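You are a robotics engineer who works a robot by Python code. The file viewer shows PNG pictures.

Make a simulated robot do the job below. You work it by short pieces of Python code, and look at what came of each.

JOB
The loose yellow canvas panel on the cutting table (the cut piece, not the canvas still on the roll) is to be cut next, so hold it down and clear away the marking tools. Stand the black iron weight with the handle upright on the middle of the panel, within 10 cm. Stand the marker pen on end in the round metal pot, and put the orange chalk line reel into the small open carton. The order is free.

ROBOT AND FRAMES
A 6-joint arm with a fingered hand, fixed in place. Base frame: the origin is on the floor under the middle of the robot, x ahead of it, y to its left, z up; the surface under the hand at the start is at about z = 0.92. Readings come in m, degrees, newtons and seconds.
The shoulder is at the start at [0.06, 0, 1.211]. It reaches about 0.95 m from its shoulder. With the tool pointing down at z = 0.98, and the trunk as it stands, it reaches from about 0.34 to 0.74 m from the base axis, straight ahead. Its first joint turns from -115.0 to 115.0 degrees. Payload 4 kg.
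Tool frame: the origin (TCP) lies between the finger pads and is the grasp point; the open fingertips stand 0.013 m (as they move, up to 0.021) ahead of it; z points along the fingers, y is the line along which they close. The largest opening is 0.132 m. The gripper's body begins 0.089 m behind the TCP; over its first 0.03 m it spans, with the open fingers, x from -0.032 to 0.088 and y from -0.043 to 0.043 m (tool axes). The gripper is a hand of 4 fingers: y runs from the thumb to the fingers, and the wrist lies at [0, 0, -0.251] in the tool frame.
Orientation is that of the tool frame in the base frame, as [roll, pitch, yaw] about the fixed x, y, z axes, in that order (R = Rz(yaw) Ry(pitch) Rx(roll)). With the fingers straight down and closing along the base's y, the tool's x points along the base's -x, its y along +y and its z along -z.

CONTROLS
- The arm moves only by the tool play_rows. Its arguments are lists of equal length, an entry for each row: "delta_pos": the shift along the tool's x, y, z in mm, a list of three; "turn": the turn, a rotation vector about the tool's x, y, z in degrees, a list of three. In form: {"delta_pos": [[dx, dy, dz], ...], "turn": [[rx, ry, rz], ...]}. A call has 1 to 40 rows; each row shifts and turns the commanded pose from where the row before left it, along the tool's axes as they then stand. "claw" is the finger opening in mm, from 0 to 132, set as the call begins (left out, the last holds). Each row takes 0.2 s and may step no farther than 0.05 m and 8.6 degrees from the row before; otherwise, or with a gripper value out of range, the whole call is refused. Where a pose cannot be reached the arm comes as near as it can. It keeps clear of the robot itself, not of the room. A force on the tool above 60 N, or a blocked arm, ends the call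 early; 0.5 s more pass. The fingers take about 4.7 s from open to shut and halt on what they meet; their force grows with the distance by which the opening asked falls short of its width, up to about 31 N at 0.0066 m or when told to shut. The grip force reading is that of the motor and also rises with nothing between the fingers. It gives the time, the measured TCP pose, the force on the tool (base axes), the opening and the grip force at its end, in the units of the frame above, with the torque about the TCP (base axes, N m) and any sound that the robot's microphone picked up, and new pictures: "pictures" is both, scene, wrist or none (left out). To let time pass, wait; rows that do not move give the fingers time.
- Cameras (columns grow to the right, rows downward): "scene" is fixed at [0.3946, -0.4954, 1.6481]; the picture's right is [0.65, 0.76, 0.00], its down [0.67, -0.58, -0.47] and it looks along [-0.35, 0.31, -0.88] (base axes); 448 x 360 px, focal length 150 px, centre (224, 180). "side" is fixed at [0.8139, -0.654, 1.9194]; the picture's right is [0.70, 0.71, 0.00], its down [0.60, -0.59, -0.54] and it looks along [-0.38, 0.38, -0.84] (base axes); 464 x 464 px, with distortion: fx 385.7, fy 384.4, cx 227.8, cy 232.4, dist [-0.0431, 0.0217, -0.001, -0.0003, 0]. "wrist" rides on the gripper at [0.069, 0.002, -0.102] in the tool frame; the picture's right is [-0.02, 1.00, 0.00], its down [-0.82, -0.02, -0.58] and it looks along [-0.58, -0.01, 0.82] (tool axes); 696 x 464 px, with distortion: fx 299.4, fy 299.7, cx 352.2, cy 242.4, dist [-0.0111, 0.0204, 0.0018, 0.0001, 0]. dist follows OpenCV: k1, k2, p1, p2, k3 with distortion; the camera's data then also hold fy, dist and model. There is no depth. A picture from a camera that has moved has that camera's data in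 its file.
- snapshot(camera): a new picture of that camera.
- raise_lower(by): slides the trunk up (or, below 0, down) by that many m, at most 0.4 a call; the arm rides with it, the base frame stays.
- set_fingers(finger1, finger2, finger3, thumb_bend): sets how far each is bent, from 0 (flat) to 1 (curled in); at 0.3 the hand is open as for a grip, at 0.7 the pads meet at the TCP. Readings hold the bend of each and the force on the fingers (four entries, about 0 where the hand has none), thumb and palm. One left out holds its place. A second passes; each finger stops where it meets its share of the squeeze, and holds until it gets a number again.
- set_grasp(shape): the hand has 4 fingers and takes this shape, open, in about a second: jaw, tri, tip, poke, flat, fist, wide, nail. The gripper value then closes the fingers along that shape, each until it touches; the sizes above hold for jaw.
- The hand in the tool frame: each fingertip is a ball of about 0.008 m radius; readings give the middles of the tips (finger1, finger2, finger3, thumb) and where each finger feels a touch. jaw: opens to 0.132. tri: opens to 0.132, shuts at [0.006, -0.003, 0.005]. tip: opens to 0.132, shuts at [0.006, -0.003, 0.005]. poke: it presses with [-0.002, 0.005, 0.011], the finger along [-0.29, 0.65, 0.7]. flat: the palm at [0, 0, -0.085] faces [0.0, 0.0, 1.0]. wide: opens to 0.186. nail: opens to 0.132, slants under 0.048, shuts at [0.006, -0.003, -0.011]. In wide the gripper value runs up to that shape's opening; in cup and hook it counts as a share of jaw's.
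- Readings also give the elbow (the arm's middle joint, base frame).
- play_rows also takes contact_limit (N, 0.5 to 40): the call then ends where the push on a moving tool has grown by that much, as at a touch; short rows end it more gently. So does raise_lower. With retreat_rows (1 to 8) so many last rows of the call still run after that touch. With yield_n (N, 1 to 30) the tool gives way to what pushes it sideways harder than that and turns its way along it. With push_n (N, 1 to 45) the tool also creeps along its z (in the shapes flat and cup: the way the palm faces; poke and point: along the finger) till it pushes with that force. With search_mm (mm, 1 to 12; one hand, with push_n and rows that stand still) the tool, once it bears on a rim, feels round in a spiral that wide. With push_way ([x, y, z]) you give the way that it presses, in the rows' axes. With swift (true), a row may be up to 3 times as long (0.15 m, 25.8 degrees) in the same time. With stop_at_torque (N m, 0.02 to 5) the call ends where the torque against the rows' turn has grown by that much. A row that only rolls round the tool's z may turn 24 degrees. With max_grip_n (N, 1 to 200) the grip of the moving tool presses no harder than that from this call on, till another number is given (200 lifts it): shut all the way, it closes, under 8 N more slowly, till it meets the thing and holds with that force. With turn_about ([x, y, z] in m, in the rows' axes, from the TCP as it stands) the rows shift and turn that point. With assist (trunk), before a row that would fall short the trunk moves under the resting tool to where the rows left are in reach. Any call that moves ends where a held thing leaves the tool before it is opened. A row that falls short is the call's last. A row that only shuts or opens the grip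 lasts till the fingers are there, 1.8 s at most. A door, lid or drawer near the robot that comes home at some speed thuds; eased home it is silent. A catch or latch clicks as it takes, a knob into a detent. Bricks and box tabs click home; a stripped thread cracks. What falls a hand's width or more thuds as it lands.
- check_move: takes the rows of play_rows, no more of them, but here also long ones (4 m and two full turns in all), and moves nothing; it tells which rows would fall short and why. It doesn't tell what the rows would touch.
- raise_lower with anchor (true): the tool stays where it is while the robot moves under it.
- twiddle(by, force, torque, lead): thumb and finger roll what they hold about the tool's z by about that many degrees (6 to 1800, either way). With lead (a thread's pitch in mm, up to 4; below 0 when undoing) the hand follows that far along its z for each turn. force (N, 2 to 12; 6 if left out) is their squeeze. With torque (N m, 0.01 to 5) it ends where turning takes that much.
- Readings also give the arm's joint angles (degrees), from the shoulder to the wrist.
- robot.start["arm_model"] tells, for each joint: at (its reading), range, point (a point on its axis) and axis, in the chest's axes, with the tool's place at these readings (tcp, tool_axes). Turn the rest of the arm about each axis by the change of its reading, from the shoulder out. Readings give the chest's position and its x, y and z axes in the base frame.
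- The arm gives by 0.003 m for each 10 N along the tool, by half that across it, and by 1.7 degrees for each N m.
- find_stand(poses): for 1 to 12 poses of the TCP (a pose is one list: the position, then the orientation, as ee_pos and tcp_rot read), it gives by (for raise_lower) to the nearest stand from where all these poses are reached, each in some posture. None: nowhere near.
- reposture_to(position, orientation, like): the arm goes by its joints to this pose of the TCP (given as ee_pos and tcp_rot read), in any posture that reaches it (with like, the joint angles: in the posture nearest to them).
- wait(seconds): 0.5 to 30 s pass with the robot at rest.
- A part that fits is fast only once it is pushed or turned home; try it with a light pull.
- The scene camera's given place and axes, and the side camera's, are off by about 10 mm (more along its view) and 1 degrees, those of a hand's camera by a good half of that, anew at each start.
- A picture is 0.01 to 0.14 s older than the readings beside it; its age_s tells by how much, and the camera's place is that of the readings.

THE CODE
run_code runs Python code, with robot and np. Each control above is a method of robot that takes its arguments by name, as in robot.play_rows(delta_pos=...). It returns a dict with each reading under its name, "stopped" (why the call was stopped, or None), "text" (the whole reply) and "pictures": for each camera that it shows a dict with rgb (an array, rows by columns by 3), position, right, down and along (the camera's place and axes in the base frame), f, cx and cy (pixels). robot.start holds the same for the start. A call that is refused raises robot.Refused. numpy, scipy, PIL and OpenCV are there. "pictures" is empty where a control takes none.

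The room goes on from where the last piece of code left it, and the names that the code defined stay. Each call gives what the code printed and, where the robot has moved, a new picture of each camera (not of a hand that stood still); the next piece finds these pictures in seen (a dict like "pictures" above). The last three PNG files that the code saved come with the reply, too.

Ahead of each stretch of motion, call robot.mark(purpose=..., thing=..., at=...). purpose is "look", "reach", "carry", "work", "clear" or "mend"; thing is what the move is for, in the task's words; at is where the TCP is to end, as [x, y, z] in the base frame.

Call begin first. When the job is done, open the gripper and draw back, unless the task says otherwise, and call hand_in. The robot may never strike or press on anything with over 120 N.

Request:
begin()

```text
The code runs in /workdir/runs/start0.
clock: 0.0
ee_pos: [0.1225, -0.3889, 1.3243]
tcp_rot: [179.9, 0.0, 180.0]
ft_force: [-0.3, -0.1, -0.2]
moment: [0.03, 0.03, -0.01]
width: 0.1322
gripper_force: 0.0
shape: jaw
bend: [0.3, 0.3, 0.3, 0.3]
finger forces: [0.1, 0.0, 0.0, 0.1, 0.0, 0.0]
fingertips: [[0.018, 0.0744, 0.0051], [-0.0177, 0.0742, 0.005], [-0.0182, -0.0742, 0.0054], [0.0178, -0.0741, 0.0046]]
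joint angles: [80.9, 8.3, 0.0, 91.8, 0.0, 79.9, -171.0]
elbow: [0.0737, -0.0928, 1.5904]
trunk travel left (down, up): [-0.918, 0.072]
chest position: [-0.0005, 0.0002, 1.2098]
chest axes: [[1.0, 0.0004, 0.0], [-0.0004, 1.0, 0.0], [0.0, 0.0, 1.0]]
at 0 s; pictures: scene, wrist, side
```

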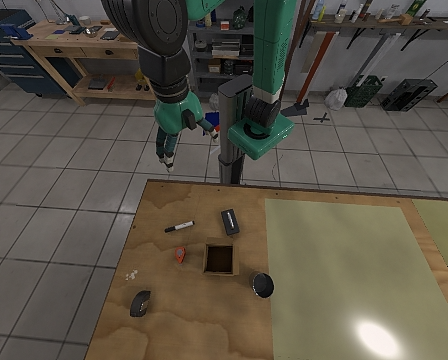

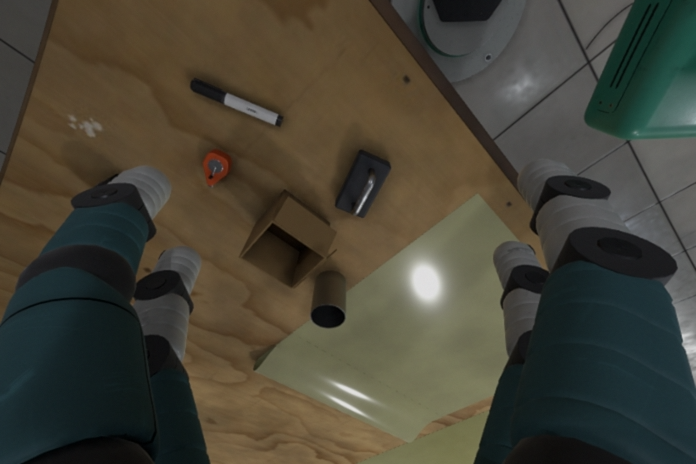

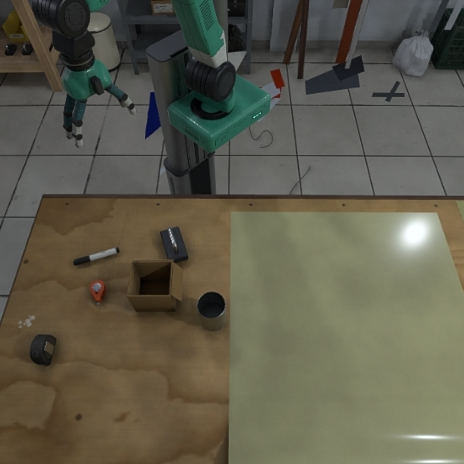

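```python
import numpy as np, cv2
from PIL import Image
S=robot.start
print({k:v for k,v in S.items() if k not in('pictures','text')})
for k,p in S['pictures'].items():
    print(k,{a:(b if a!='rgb' else b.shape) for a,b in p.items()})
P0=S['pictures']
def crop(p,box,s,name):
    im=Image.fromarray(p['rgb']).crop(box); im=im.resize((int(im.width*s),int(im.height*s)),Image.LANCZOS); im.save(name)
crop(P0['side'],(10,190,250,390),5,'a.png')
crop(P0['wrist'],(150,50,450,350),4,'b.png')
crop(P0['scene'],(0,0,448,360),3,'c.png')
```

```text
{'stopped': None, 'clock': 0.0, 'ee_pos': [0.1225, -0.3889, 1.3243], 'tcp_rot': [179.9, 0.0, 180.0], 'ft_force': [-0.3, -0.1, -0.2], 'moment': [0.03, 0.03, -0.01], 'width': 0.1322, 'gripper_force': 0.0, 'shape': 'jaw', 'bend': [0.3, 0.3, 0.3, 0.3], 'finger forces': [0.1, 0.0, 0.0, 0.1, 0.0, 0.0], 'fingertips': [[0.018, 0.0744, 0.0051], [-0.0177, 0.0742, 0.005], [-0.0182, -0.0742, 0.0054], [0.0178, -0.0741, 0.0046]], 'joint angles': [80.9, 8.3, 0.0, 91.8, 0.0, 79.9, -171.0], 'elbow': [0.0737, -0.0928, 1.5904], 'trunk travel left (down, up)': [-0.918, 0.072], 'chest position': [-0.0005, 0.0002, 1.2098], 'chest axes': [[1.0, 0.0004, 0.0], [-0.0004, 1.0, 0.0], [0.0, 0.0, 1.0]], 'arm_model': {'at': [80.94, 8.28, 0.0, 91.79, 0.0, 79.93, -170.96], 'range': [[-112.0, 112.0], [-18.0, 155.0], [0.0, 0.0], [2.0, 147.0], [-164.0, 164.0], [-115.0, 115.0], [-172.0, 172.0]], 'point': [[0.06, 0.0, -0.1], [0.06, 0.0, 0.0], [0.0627, -0.0166, 0.1157], [0.0747, -0.0919, 0.3804], [0.0906, -0.1917, 0.4003], [0.1222, -0.3901, 0.3646], [0.1222, -0.3901, 0.2946]], 'axis': [[0.0, 0.0, -1.0], [0.9875, 0.1575, 0.0], [0.0, 0.0, 0.0], [0.9875, 0.1575, 0.0], [0.1551, -0.9723, -0.1748], [0.9875, 0.1575, 0.0], [0.0, 0.0, -1.0]], 'slides': [False, False, False, False, False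, False, False], 'tcp': [0.1222, -0.3901, 0.1133], 'tool_axes': [[-1.0, -0.0003, 0.0], [-0.0003, 1.0, 0.0], [0.0, 0.0, -1.0]]}}
scene {'position': array([ 0.3946, -0.4954,  1.6481]), 'right': array([0.6544, 0.7561, 0.    ]), 'down': array([ 0.6677, -0.5779, -0.4693]), 'along': array([-0.3548,  0.3071, -0.883 ]), 'f': 150.1, 'cx': 224.0, 'cy': 180.0, 'age_s': 0.027, 'rgb': (360, 448, 3)}
wrist {'position': array([ 0.0524, -0.3885,  1.4246]), 'right': array([2.600e-02, 9.997e-01, 2.000e-04]), 'down': array([ 0.8166, -0.0214,  0.5768]), 'along': array([ 0.5766, -0.0148, -0.8168]), 'f': 299.4, 'cx': 352.2, 'cy': 242.4, 'fy': 299.7, 'dist': array([-0.0111,  0.0204,  0.0018,  0.0001,  0.    ]), 'model': 'radial', 'age_s': 0.039, 'rgb': (464, 696, 3)}
side {'position': array([ 0.8139, -0.654 ,  1.9194]), 'right': array([0.7017, 0.7125, 0.    ]), 'down': array([ 0.6012, -0.5921, -0.5367]), 'along': array([-0.3824,  0.3766, -0.8438]), 'f': 385.7, 'cx': 227.8, 'cy': 232.4, 'fy': 384.4, 'dist': array([-0.0431,  0.0217, -0.001 , -0.0003,  0.    ]), 'model': 'radial', 'age_s': 0.042, 'rgb': (464, 464, 3)}
at 0 s; pictures: a.png, b.png, c.png
```

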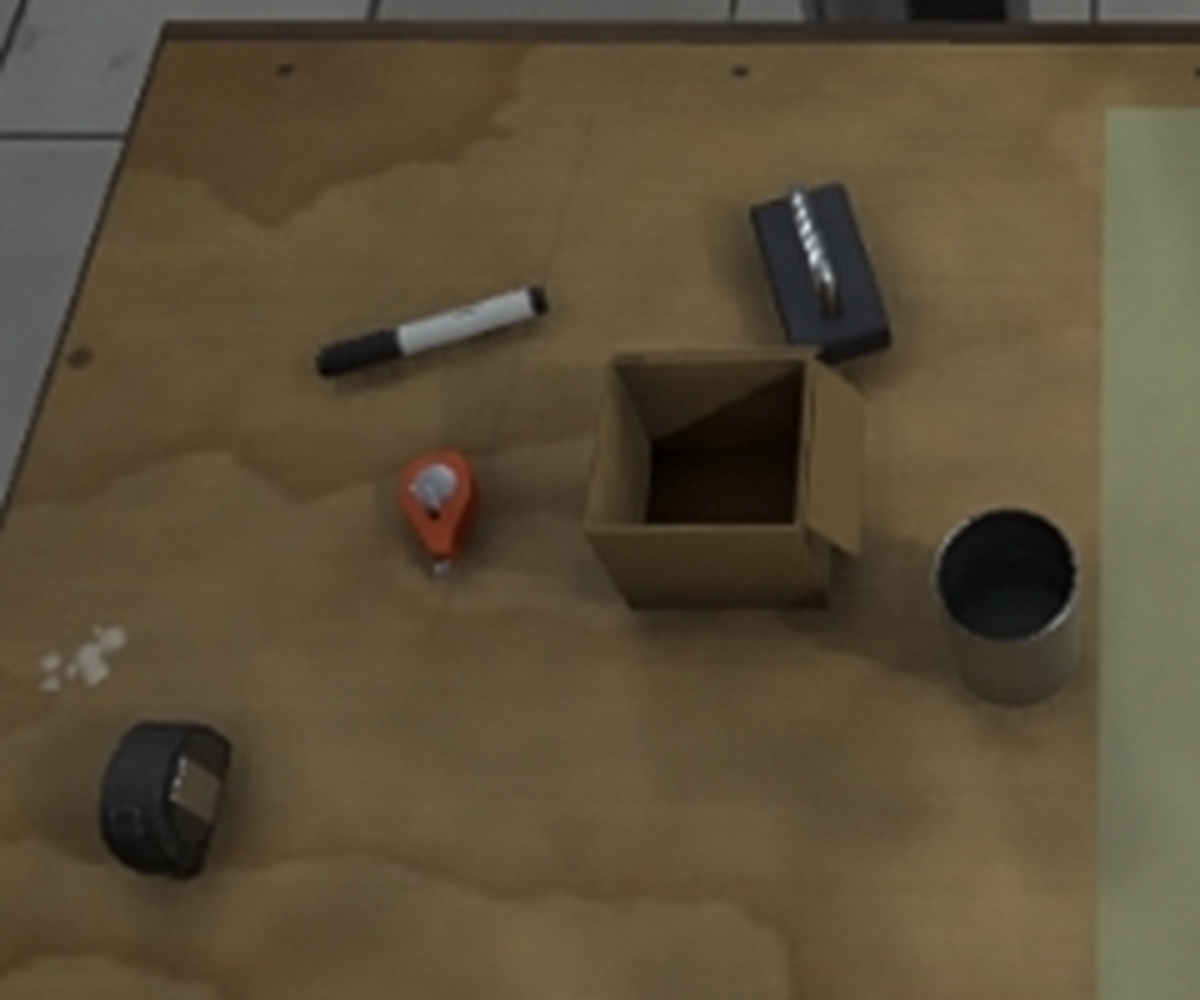

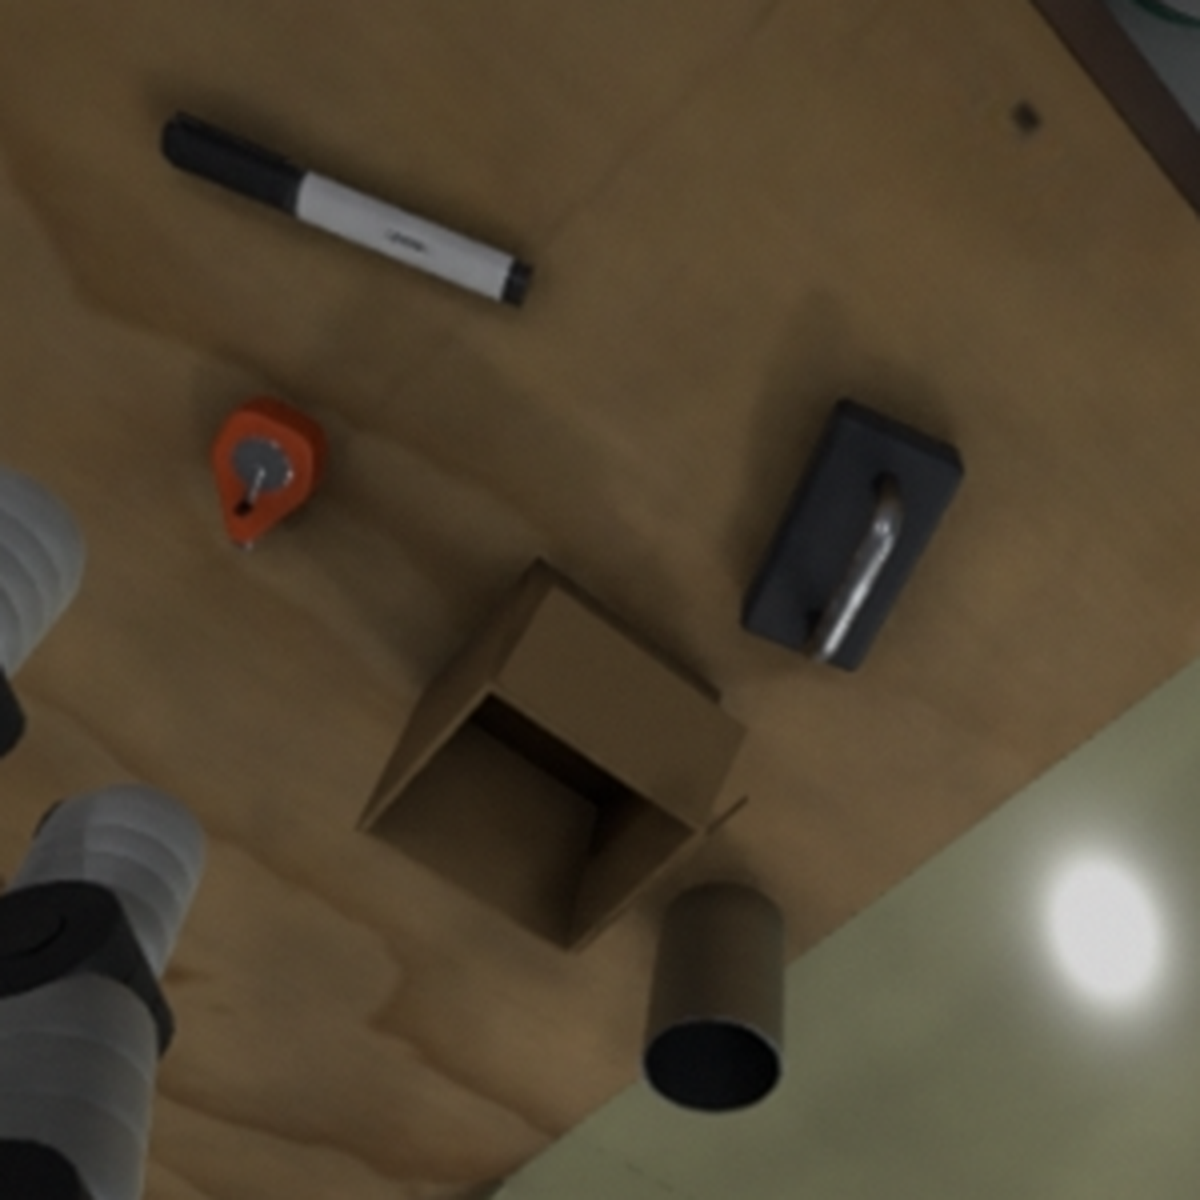

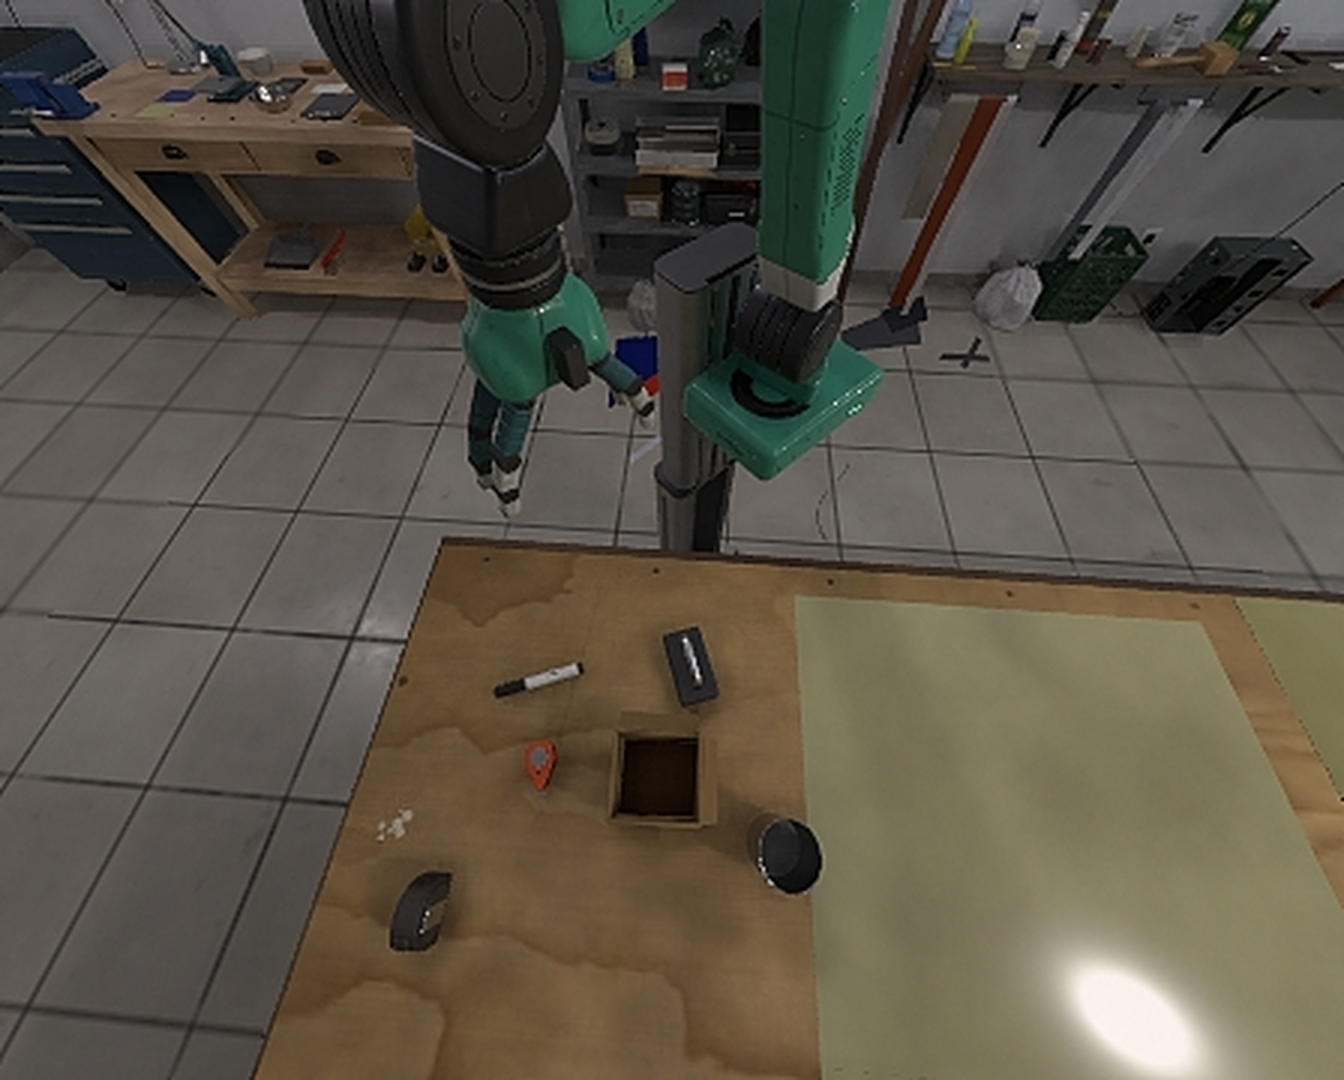

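```python
from scipy.spatial.transform import Rotation as Rot, Slerp
np.set_printoptions(precision=4,suppress=True)
def KD(p):
    K=np.array([[p['f'],0,p['cx']],[0,p.get('fy',p['f']),p['cy']],[0,0,1.]])
    return K,np.array(p.get('dist',np.zeros(5)),float)
def RC(p):
    M=np.array([p['right'],p['down'],p['along']]).T
    u,_,v=np.linalg.svd(M); return u@v
def ray(p,uv):
    K,D=KD(p); n=cv2.undistortPoints(np.array([[uv]],float),K,D)[0,0]
    d=RC(p)@np.array([n[0],n[1],1]); return np.array(p['position'],float),d/np.linalg.norm(d)
def onz(p,uv,z):
    o,d=ray(p,uv); return o+d*(z-o[2])/d[2]
def proj(p,X):
    X=np.atleast_2d(X).astype(float); K,D=KD(p); c=(X-p['position'])@RC(p)
    return cv2.projectPoints(c,np.zeros(3),np.zeros(3),K,D)[0][:,0]
def tri(obs):
    A=np.zeros((3,3));b=np.zeros(3)
    for p,uv in obs:
        o,d=ray(p,uv);M=np.eye(3)-np.outer(d,d);A+=M;b+=M@o
    X=np.linalg.solve(A,b); return X,[np.round(proj(p,X)[0]-uv,1) for p,uv in obs]
def ortho(p,x0,x1,y0,y1,z,res):
    xs=np.arange(x1,x0,-res); ys=np.arange(y1,y0,-res)
    X,Y=np.meshgrid(xs,ys,indexing='ij'); W=np.stack([X.ravel(),Y.ravel(),np.full(X.size,z)],1)
    K,D=KD(p); c=(W-p['position'])@RC(p); ok=c[:,2]>0.02
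    x=c[:,0]/c[:,2];y=c[:,1]/c[:,2];r2=x*x+y*y; f=1+D[0]*r2+D[1]*r2*r2
    u=K[0,0]*(x*f+2*D[2]*x*y+D[3]*(r2+2*x*x))+K[0,2]; v=K[1,1]*(y*f+D[2]*(r2+2*y*y)+2*D[3]*x*y)+K[1,2]
    u[~ok]=-9
    return cv2.remap(p['rgb'],u.reshape(X.shape).astype('f4'),v.reshape(X.shape).astype('f4'),cv2.INTER_CUBIC)
sd=lambda x,y:(10+x/5-.5,190+y/5-.5); wr=lambda x,y:(150+x/4-.5,50+y/4-.5); sc=lambda x,y:(x/3-.5,y/3-.5)
pts={'capedge':(sd(400,340),wr(303,195),sc(525,684)),
'tailedge':(sd(530,302),wr(508,277),sc(576,669)),
'screw2':(sd(740,72),wr(1026,118),sc(656,571)),
'reelhub':(sd(434,484),wr(262,464),sc(539,758)),
'box_a':(sd(613,357),wr(490,687),sc(619,732)),
'box_b':(sd(809,360),wr(699,830),sc(700,735)),
'box_c':(sd(800,527),wr(570,951),sc(699,824)),
'box_d':(sd(587,527),wr(359,828),sc(611,820)),
'pot':(sd(1006,574),wr(712,1064),sc(790,856)),
'w1':(sd(752,208),wr(843,402),sc(663,633)),
'w2':(sd(843,183),wr(962,463),sc(698,627)),
}
for k,(a,b,c) in pts.items():
    print(k,*tri([(P0['side'],a),(P0['wrist'],b),(P0['scene'],c)]))
Image.fromarray(np.hstack([ortho(P0[k],-0.2,1.5,-0.9,0.9,0.92,0.003) for k in P0])).save('a.png')
crop(P0['wrist'],(220,170,560,464),3.5,'b.png')
```

```text
capedge [ 0.1377 -0.5763  0.9262] [array([-4.5,  2.2]), array([6.2, 5.2]), array([ 0.6, -1.8])]
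tailedge [ 0.1694 -0.5046  0.9214] [array([-3.8,  2.4]), array([5.4, 4.1]), array([ 0.3, -1.6])]
screw2 [ 0.1175 -0.2992  0.9074] [array([-2.1,  2.3]), array([5.3, 2.7]), array([-0.3, -0.7])]
reelhub [ 0.2395 -0.6157  0.9392] [array([-4.3,  3. ]), array([6.4, 5. ]), array([-0. , -2.6])]
box_a [ 0.2987 -0.5097  1.0265] [array([-3.3,  3.5]), array([6.9, 4.6]), array([-0.9, -2.3])]
box_b [ 0.3714 -0.435   1.0243] [array([-2.6,  3.2]), array([5.5, 3.4]), array([-0.9, -1.5])]
box_c [ 0.4408 -0.5001  1.025 ] [array([-3. ,  3.6]), array([5.1, 3.5]), array([-1. , -2.2])]
box_d [ 0.3671 -0.5767  1.0269] [array([-3.3,  3.6]), array([7.1, 4.6]), array([-1.5, -2.7])]
pot [ 0.531  -0.4421  1.0174] [array([-2.2,  4.3]), array([4.4, 4.2]), array([-1.8, -3. ])]
w1 [ 0.2187 -0.3688  0.9316] [array([-2.8,  2.4]), array([6.3, 3. ]), array([-0.5, -0.7])]
w2 [ 0.2467 -0.3184  0.9321] [array([-2.4,  3.1]), array([5.9, 3.2]), array([-0.6, -1.1])]
at 0 s; pictures: a.png, b.png
```

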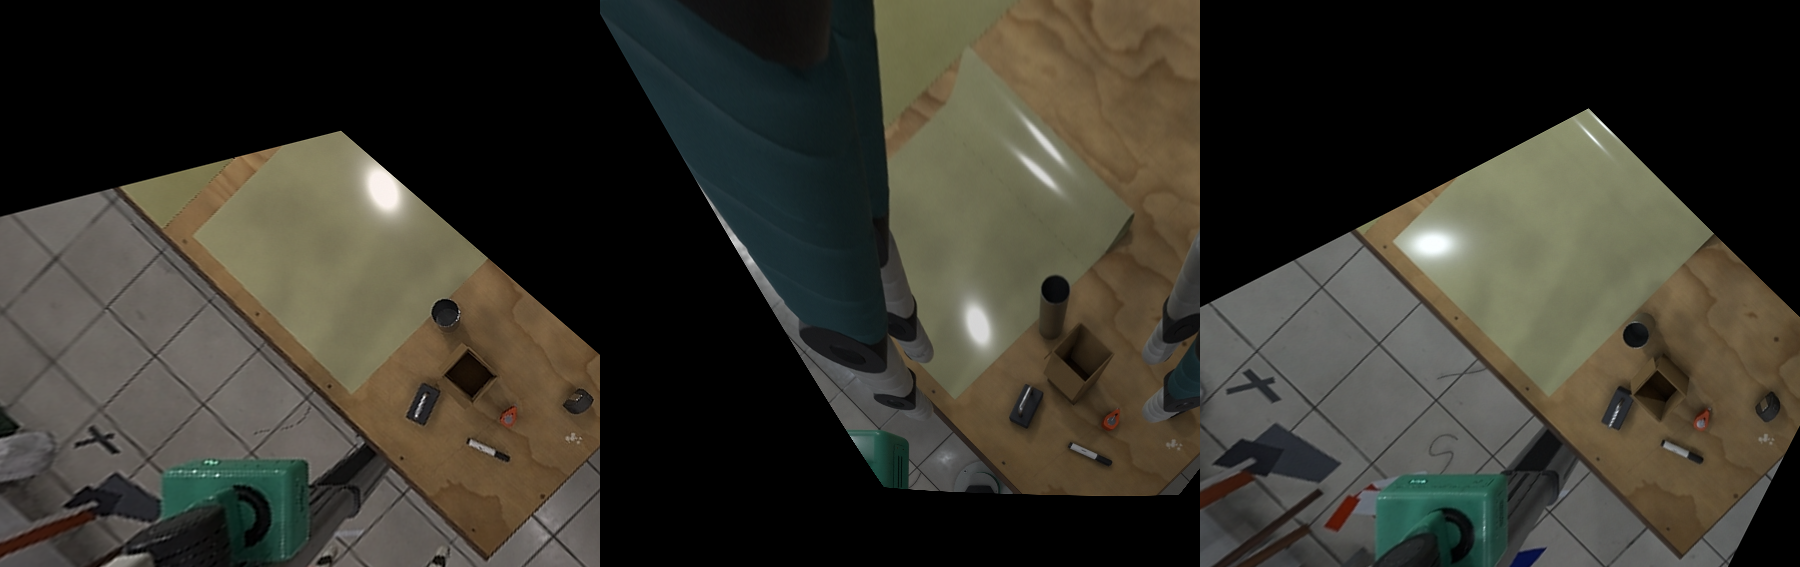

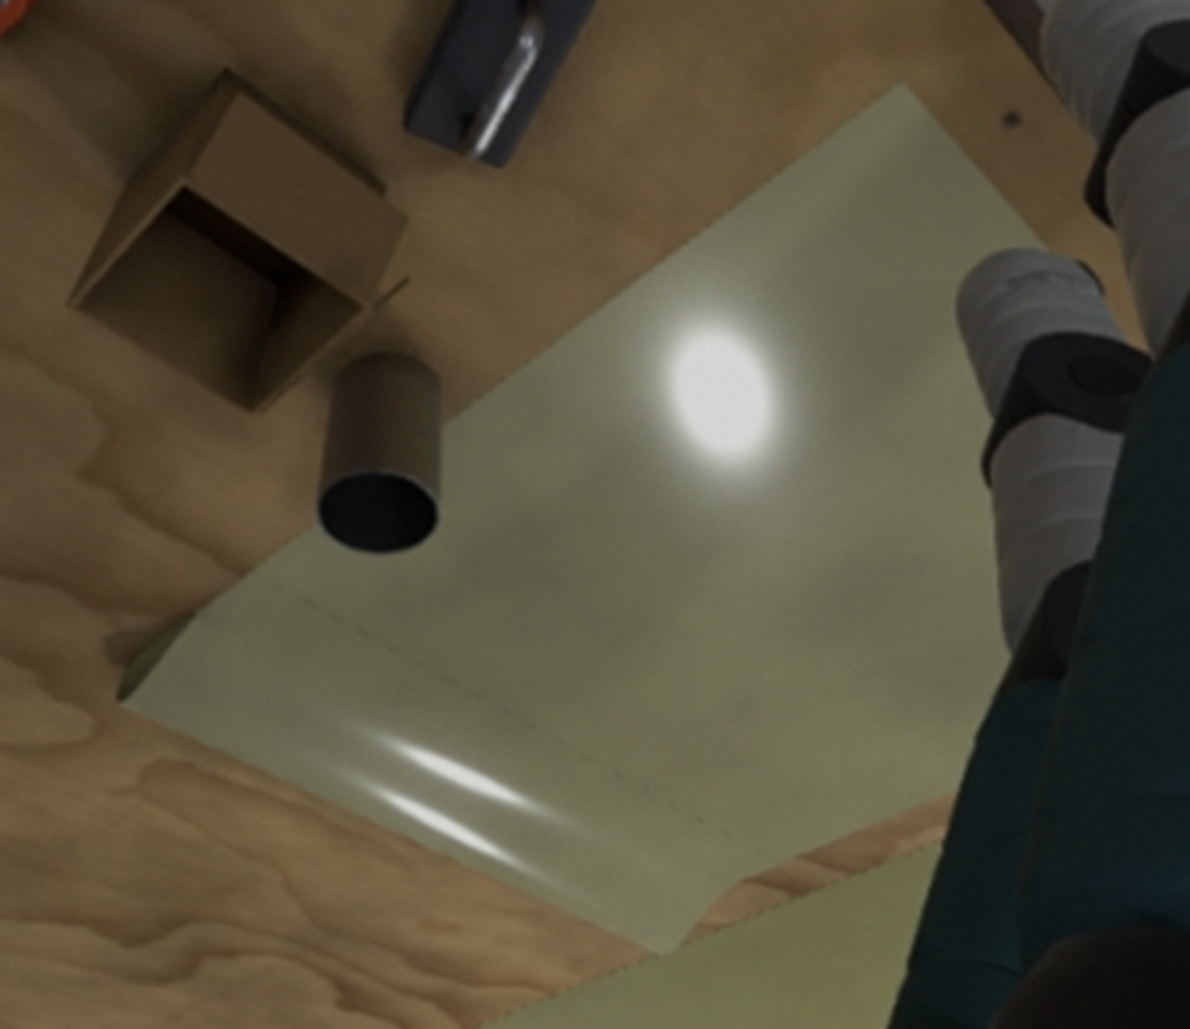

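```python
def Rm(rpy): return Rot.from_euler('xyz',rpy,degrees=True).as_matrix()
def tips(r): return np.array(r['ee_pos'])+np.array(r['fingertips'])@Rm(r['tcp_rot']).T
def cropm(p,box,s,marks=None,name=None,gain=1):
    im=Image.fromarray(p['rgb']).crop(box); im=np.array(im.resize((int(im.width*s),int(im.height*s)),Image.BICUBIC))
    im=np.clip(im*float(gain),0,255).astype('u1')
    if marks is not None:
        for u,v in marks: cv2.circle(im,(int((u+.5-box[0])*s),int((v+.5-box[1])*s)),3,(255,0,0),-1)
    if name: Image.fromarray(im).save(name)
    return im
T=tips(S)
cropm(P0['side'],(40,60,160,160),9,proj(P0['side'],T),'a.png')
cropm(P0['scene'],(140,100,240,190),10,proj(P0['scene'],T),'b.png')
cropm(P0['wrist'],(0,0,696,464),2,proj(P0['wrist'],T),'c.png',1.5);
```

```text
at 0 s; pictures: a.png, b.png, c.png
```

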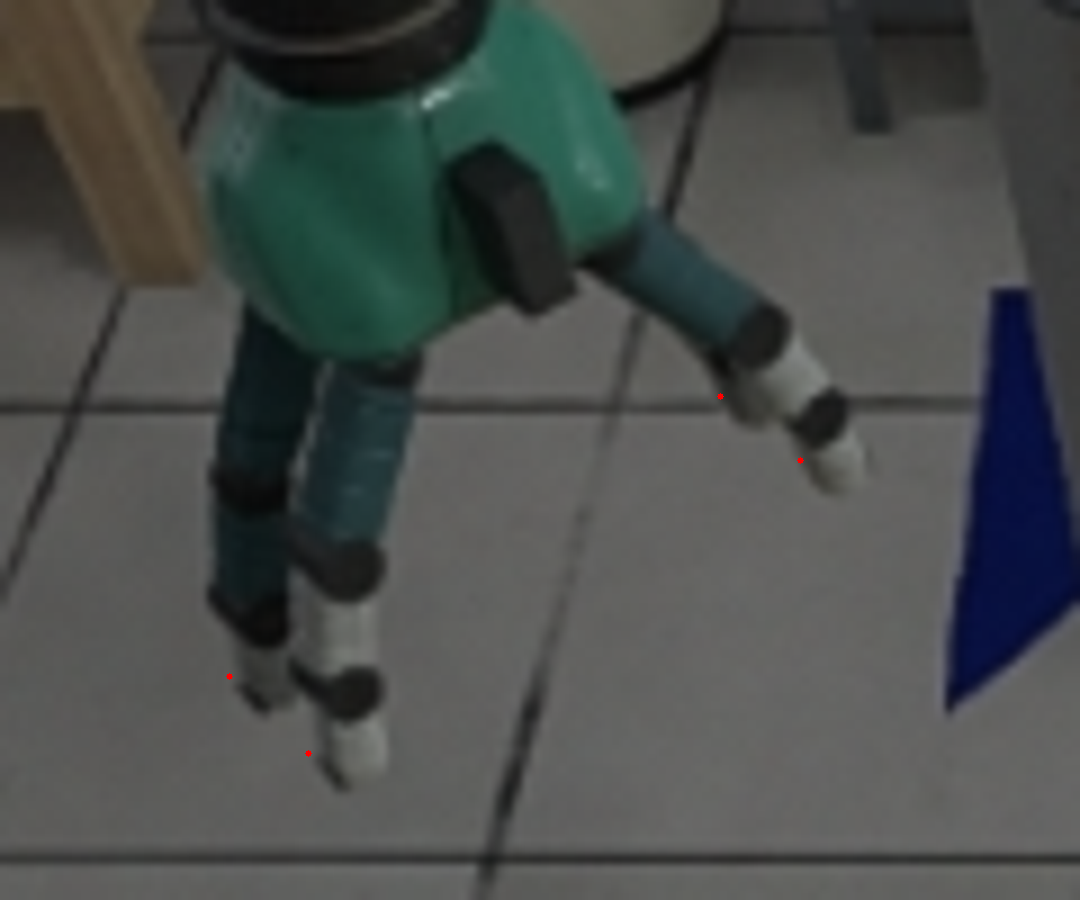

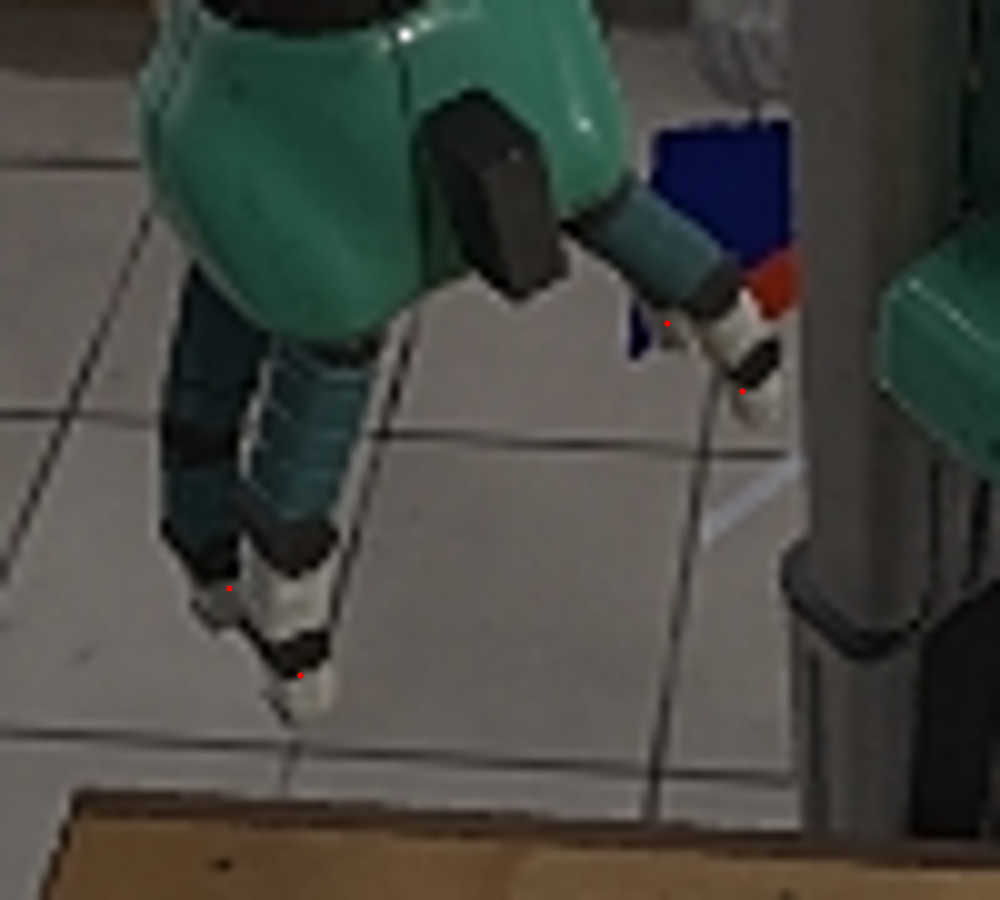

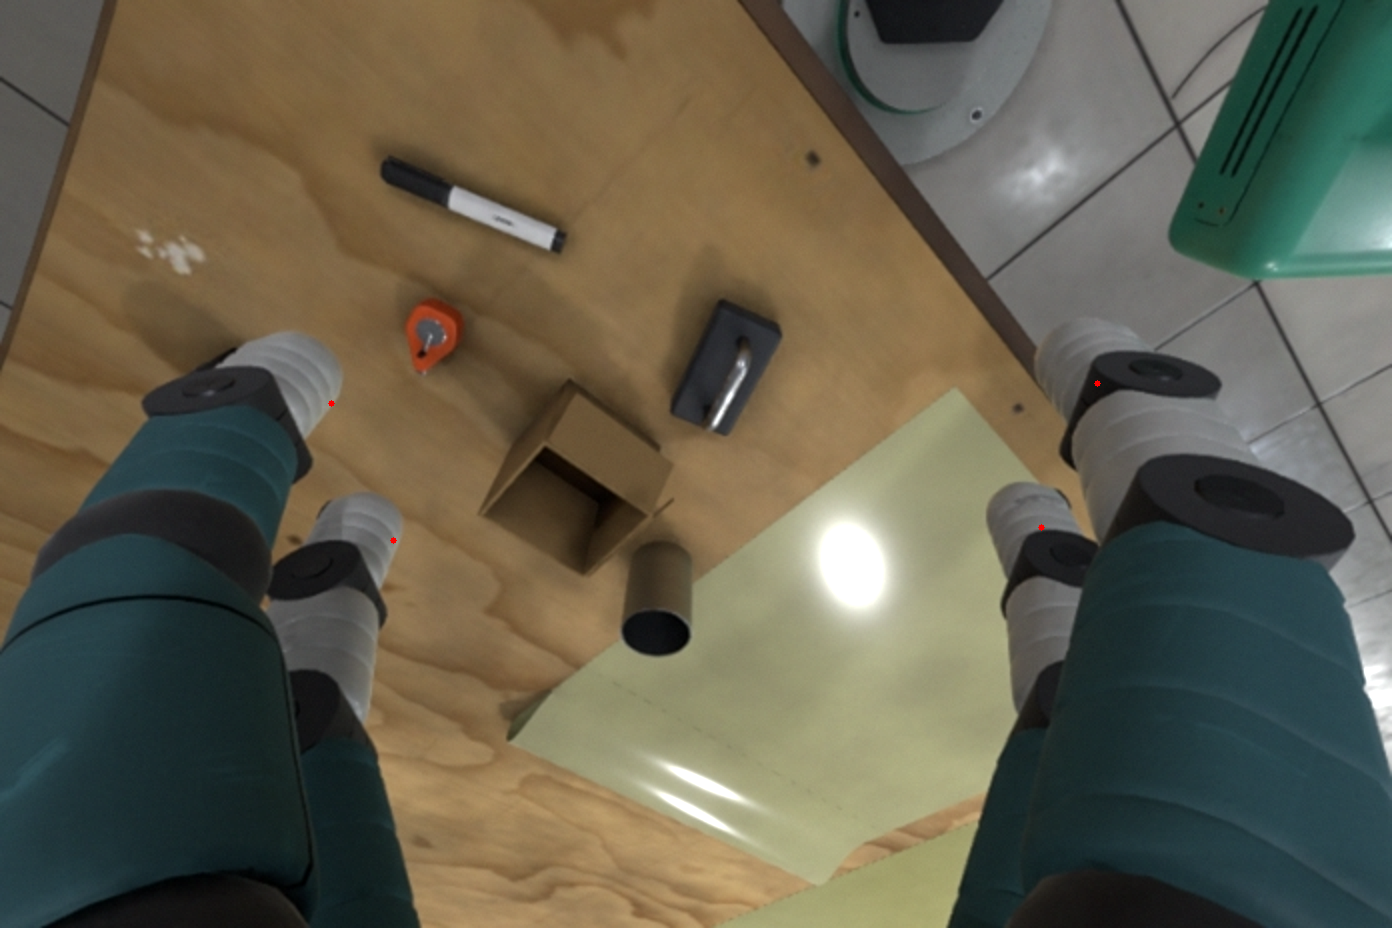

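```python
from scipy.optimize import least_squares
w2=lambda x,y:(x/2-.5,y/2-.5); wb=lambda x,y:(220+x/3.5-.5,170+y/3.5-.5)
s9=lambda x,y:(40+x/9-.5,60+y/9-.5); c10=lambda x,y:(140+x/10-.5,100+y/10-.5)
OBS=[] # (name, cam, pic, uv, sigma)
for k,(a,b,c) in pts.items():
    OBS+=[(k,'side',P0['side'],a,.6),(k,'wrist',P0['wrist'],b,.6),(k,'scene',P0['scene'],c,.6)]
def add(k,cam,pic,uv,s=.6): OBS.append((k,cam,pic,uv,s))
add('pc1','side',P0['side'],sd(1105,107));add('pc1','wrist',P0['wrist'],wb(902,83));add('pc1','scene',P0['scene'],sc(796,597))
add('screw3','side',P0['side'],(249.5,204.2));add('screw3','wrist',P0['wrist'],wb(1011,119));add('screw3','scene',P0['scene'],sc(830,582))
add('screw1','side',P0['side'],sd(285,69));add('screw1','scene',P0['scene'],c10(222,863))
add('spot','side',P0['side'],sd(112,637));add('spot','wrist',P0['wrist'],w2(194,252));add('spot','scene',P0['scene'],sc(406,815))
add('pc2','side',P0['side'],(436.5,212),1);add('pc2','scene',P0['scene'],sc(1202,623),1)
add('knot','side',P0['side'],(79,416),1);add('knot','wrist',P0['wrist'],w2(295,541),1)
add('knot0','side',P0['side'],sd(80,358));add('knot0','scene',P0['scene'],sc(403,681))
TABLE={'pc1','pc2','screw1','screw2','screw3','spot','knot','knot0'}
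KN=[('wrist',P0['wrist'],T[0],w2(1082,364),3),('wrist',P0['wrist'],T[1],w2(1022,516),3),('wrist',P0['wrist'],T[2],w2(366,526),3),('wrist',P0['wrist'],T[3],w2(297,377),3),
('side',P0['side'],T[0],s9(752,403),1),('side',P0['side'],T[1],s9(836,468),1),('side',P0['side'],T[2],s9(353,758),1),('side',P0['side'],T[3],s9(268,684),1),
('scene',P0['scene'],T[1],c10(753,400),1),('scene',P0['scene'],T[2],c10(300,695),1),('scene',P0['scene'],T[3],c10(220,605),1)]
CAMS=['wrist','side','scene']
def corr(p,c):
    R=RC(p); R2=R@Rot.from_rotvec(c[3:]).as_matrix(); q=dict(p)
    q['position']=np.array(p['position'])+R@c[:3]; q['right'],q['down'],q['along']=R2.T; return q
def BA(zprior=(0.92,0.005),show=True):
    global C,XP,ZT
    names=sorted({o[0] for o in OBS})
    x0=np.concatenate([np.zeros(18),[0.92]]+[tri([(o[2],o[3]) for o in OBS if o[0]==n])[0] for n in names])
    def f(x):
        c={k:x[6*i:6*i+6] for i,k in enumerate(CAMS)}; X={n:x[19+3*i:22+3*i] for i,n in enumerate(names)}
        cache={}
        def g(cam,p):
            if id(p) not in cache: cache[id(p)]=corr(p,c[cam])
            return cache[id(p)]
        r=[(proj(g(cam,p),X[n])[0]-uv)/s for n,cam,p,uv,s in OBS]
        r+=[(proj(g(cam,p),Xk)[0]-uv)/s for cam,p,Xk,uv,s in KN]
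        for k in CAMS:
            m=.55 if k=='wrist' else 1
            r+=[c[k][:3]/(np.array([.007,.007,.012])*m),c[k][3:]/np.radians(.7*m)]
        r+=[[(X[n][2]-x[18])/.0007 for n in names if n in TABLE],[(x[18]-zprior[0])/zprior[1]]]
        return np.concatenate(r)
    s=least_squares(f,x0,x_scale=.01,loss='soft_l1',f_scale=2); x=s.x
    C={k:x[6*i:6*i+6] for i,k in enumerate(CAMS)}; XP={n:x[19+3*i:22+3*i] for i,n in enumerate(names)}; ZT=x[18]
    print('cost',s.cost,len(s.fun)-len(x),'ZT',ZT)
    for k in C: print(k,C[k][:3],np.degrees(C[k][3:]))
    if show:
        for n in names: print(n,XP[n],np.round(max(np.linalg.norm(proj(corr(o[2],C[o[1]]),XP[n])[0]-o[3]) for o in OBS if o[0]==n),1))
BA()
Q0={k:corr(P0[k],C[k]) for k in P0}
Image.fromarray(np.hstack([ortho(Q0[k],0.05,0.65,-0.72,-0.25,ZT+.009,0.0008) for k in P0])).save('a.png')
```

```text
cost 14.272483079623456 76 ZT 0.9208634121595421
wrist [0.004  0.0034 0.0026] [-0.0746  0.4122 -0.1665]
side [-0.0005  0.0008 -0.0091] [-0.1614 -0.4867  0.3614]
scene [-0.0044 -0.0042  0.015 ] [ 0.1323 -0.1247  0.2691]
box_a [ 0.2933 -0.5099  1.031 ] 0.8
box_b [ 0.3657 -0.4356  1.0288] 0.4
box_c [ 0.4347 -0.4996  1.0273] 0.5
box_d [ 0.361  -0.5768  1.0297] 1.4
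capedge [ 0.1356 -0.5755  0.9311] 0.6
knot [ 0.4772 -0.841   0.9208] 0.3
knot0 [ 0.0021 -0.7195  0.9209] 0.1
pc1 [ 0.3068 -0.1558  0.9209] 0.6
pc2 [0.7759 0.3083 0.9209] 0.1
pot [ 0.5238 -0.4418  1.0177] 0.3
reelhub [ 0.2355 -0.6149  0.9428] 0.3
screw1 [-0.0975 -0.5143  0.9209] 0.1
screw2 [ 0.1168 -0.3034  0.9208] 0.2
screw3 [ 0.3295 -0.0921  0.9208] 0.4
spot [ 0.1737 -0.7944  0.9209] 0.4
tailedge [ 0.1671 -0.5041  0.9279] 0.6
w1 [ 0.2158 -0.3718  0.94  ] 0.6
w2 [ 0.2425 -0.3219  0.9406] 0.7
at 0 s; pictures: a.png
```

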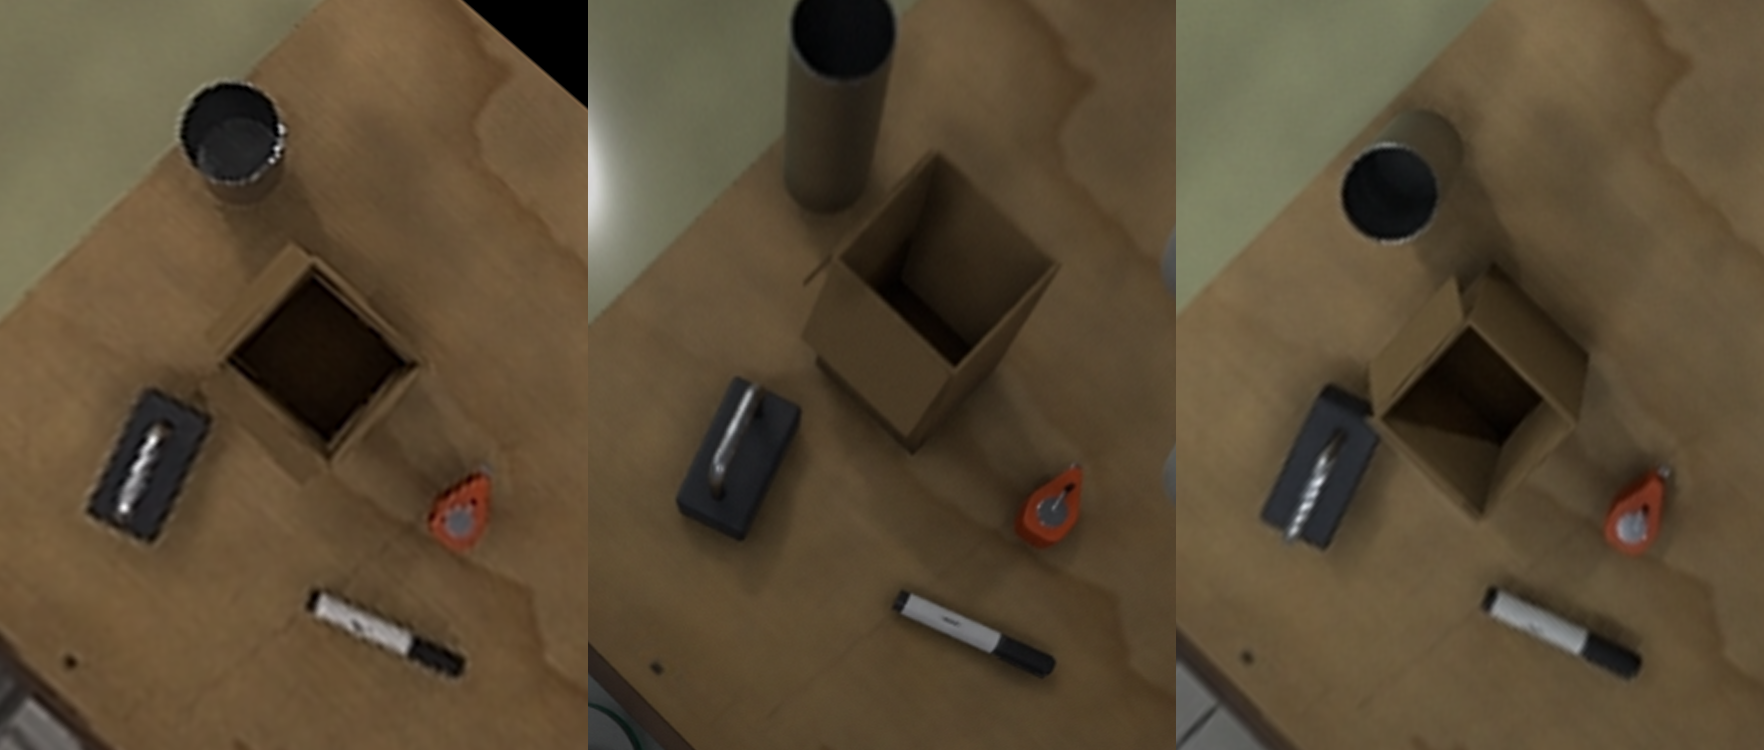

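```python
a=cropm(P0['wrist'],(325,140,405,225),10,gain=1.6); b=cropm(P0['side'],(150,218,200,271),16,gain=1.6)
Image.fromarray(np.hstack([a[:848],b])).save('a.png')
a=cropm(P0['wrist'],(190,143,240,193),14,gain=1.6); b=cropm(P0['side'],(80,274,115,309),20,gain=1.6)
Image.fromarray(np.hstack([a,b])).save('b.png')
W=Q0['wrist'];Sd=Q0['side']
for n,uv in dict(cap=wr(167,137),tail=wr(528,286)).items(): print(n,onz(W,uv,ZT+.009))
for n,uv in dict(w1=wr(843,402),w2=wr(962,463),w3=wr(853,671),w4=wr(745,626)).items(): print(n,onz(W,uv,0.940))
e1=XP['pc2']-XP['pc1']; print('width',np.linalg.norm(e1)); e1/=np.linalg.norm(e1); e2=np.array([e1[1],-e1[0],0]); print(e1,e2)
for z in [0.921,0.94,0.96,0.98,1.0]:
    A=onz(W,wb(118,702),z)-XP['pc1'];B=onz(W,wb(665,955),z)-XP['pc1']; print(z,A@e1,A@e2,B@e1,B@e2)
for uv in [wb(200,610),wb(300,540),wb(500,385),wb(760,870),wb(930,803)]:
    A=onz(W,uv,ZT)-XP['pc1']; print(A@e1,A@e2)
print('pot', np.linalg.norm(onz(Sd,sd(933,574),1.018)-onz(Sd,sd(1080,574),1.018)))
```

```text
cap [ 0.1157 -0.6202  0.9299]
tail [ 0.1703 -0.496   0.9299]
w1 [ 0.2157 -0.3724  0.94  ]
w2 [ 0.2425 -0.3225  0.94  ]
w3 [ 0.3426 -0.3683  0.94  ]
w4 [ 0.3178 -0.4176  0.94  ]
width 0.6598801534440565
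[ 0.7109  0.7033 -0.0001] [ 0.7033 -0.7109  0.    ]
0.921 0.022147836190311902 0.7724509813506263 0.7357854374457392 0.7686180824979328
0.94 0.008532066105070072 0.7428034560513904 0.6952367624974974 0.7391152119926254
0.96 -0.005800323458342526 0.7115955346837737 0.6525539467625054 0.7080595588291436
0.98 -0.020132713021755025 0.6803876133161567 0.6098711310275137 0.6770039056656619
1.0 -0.03446510258516763 0.64917969194854 0.5671883152925218 0.6459482525021801
-0.0016231268474100086 0.623504340491406
0.0023198855949354527 0.5061139396515507
-0.0004362204104945355 0.2985893922910185
0.6528427486136923 0.5767634795592848
0.6612040222232982 0.38746492203832594
pot 0.07348813539432701
at 0 s; pictures: a.png, b.png
```

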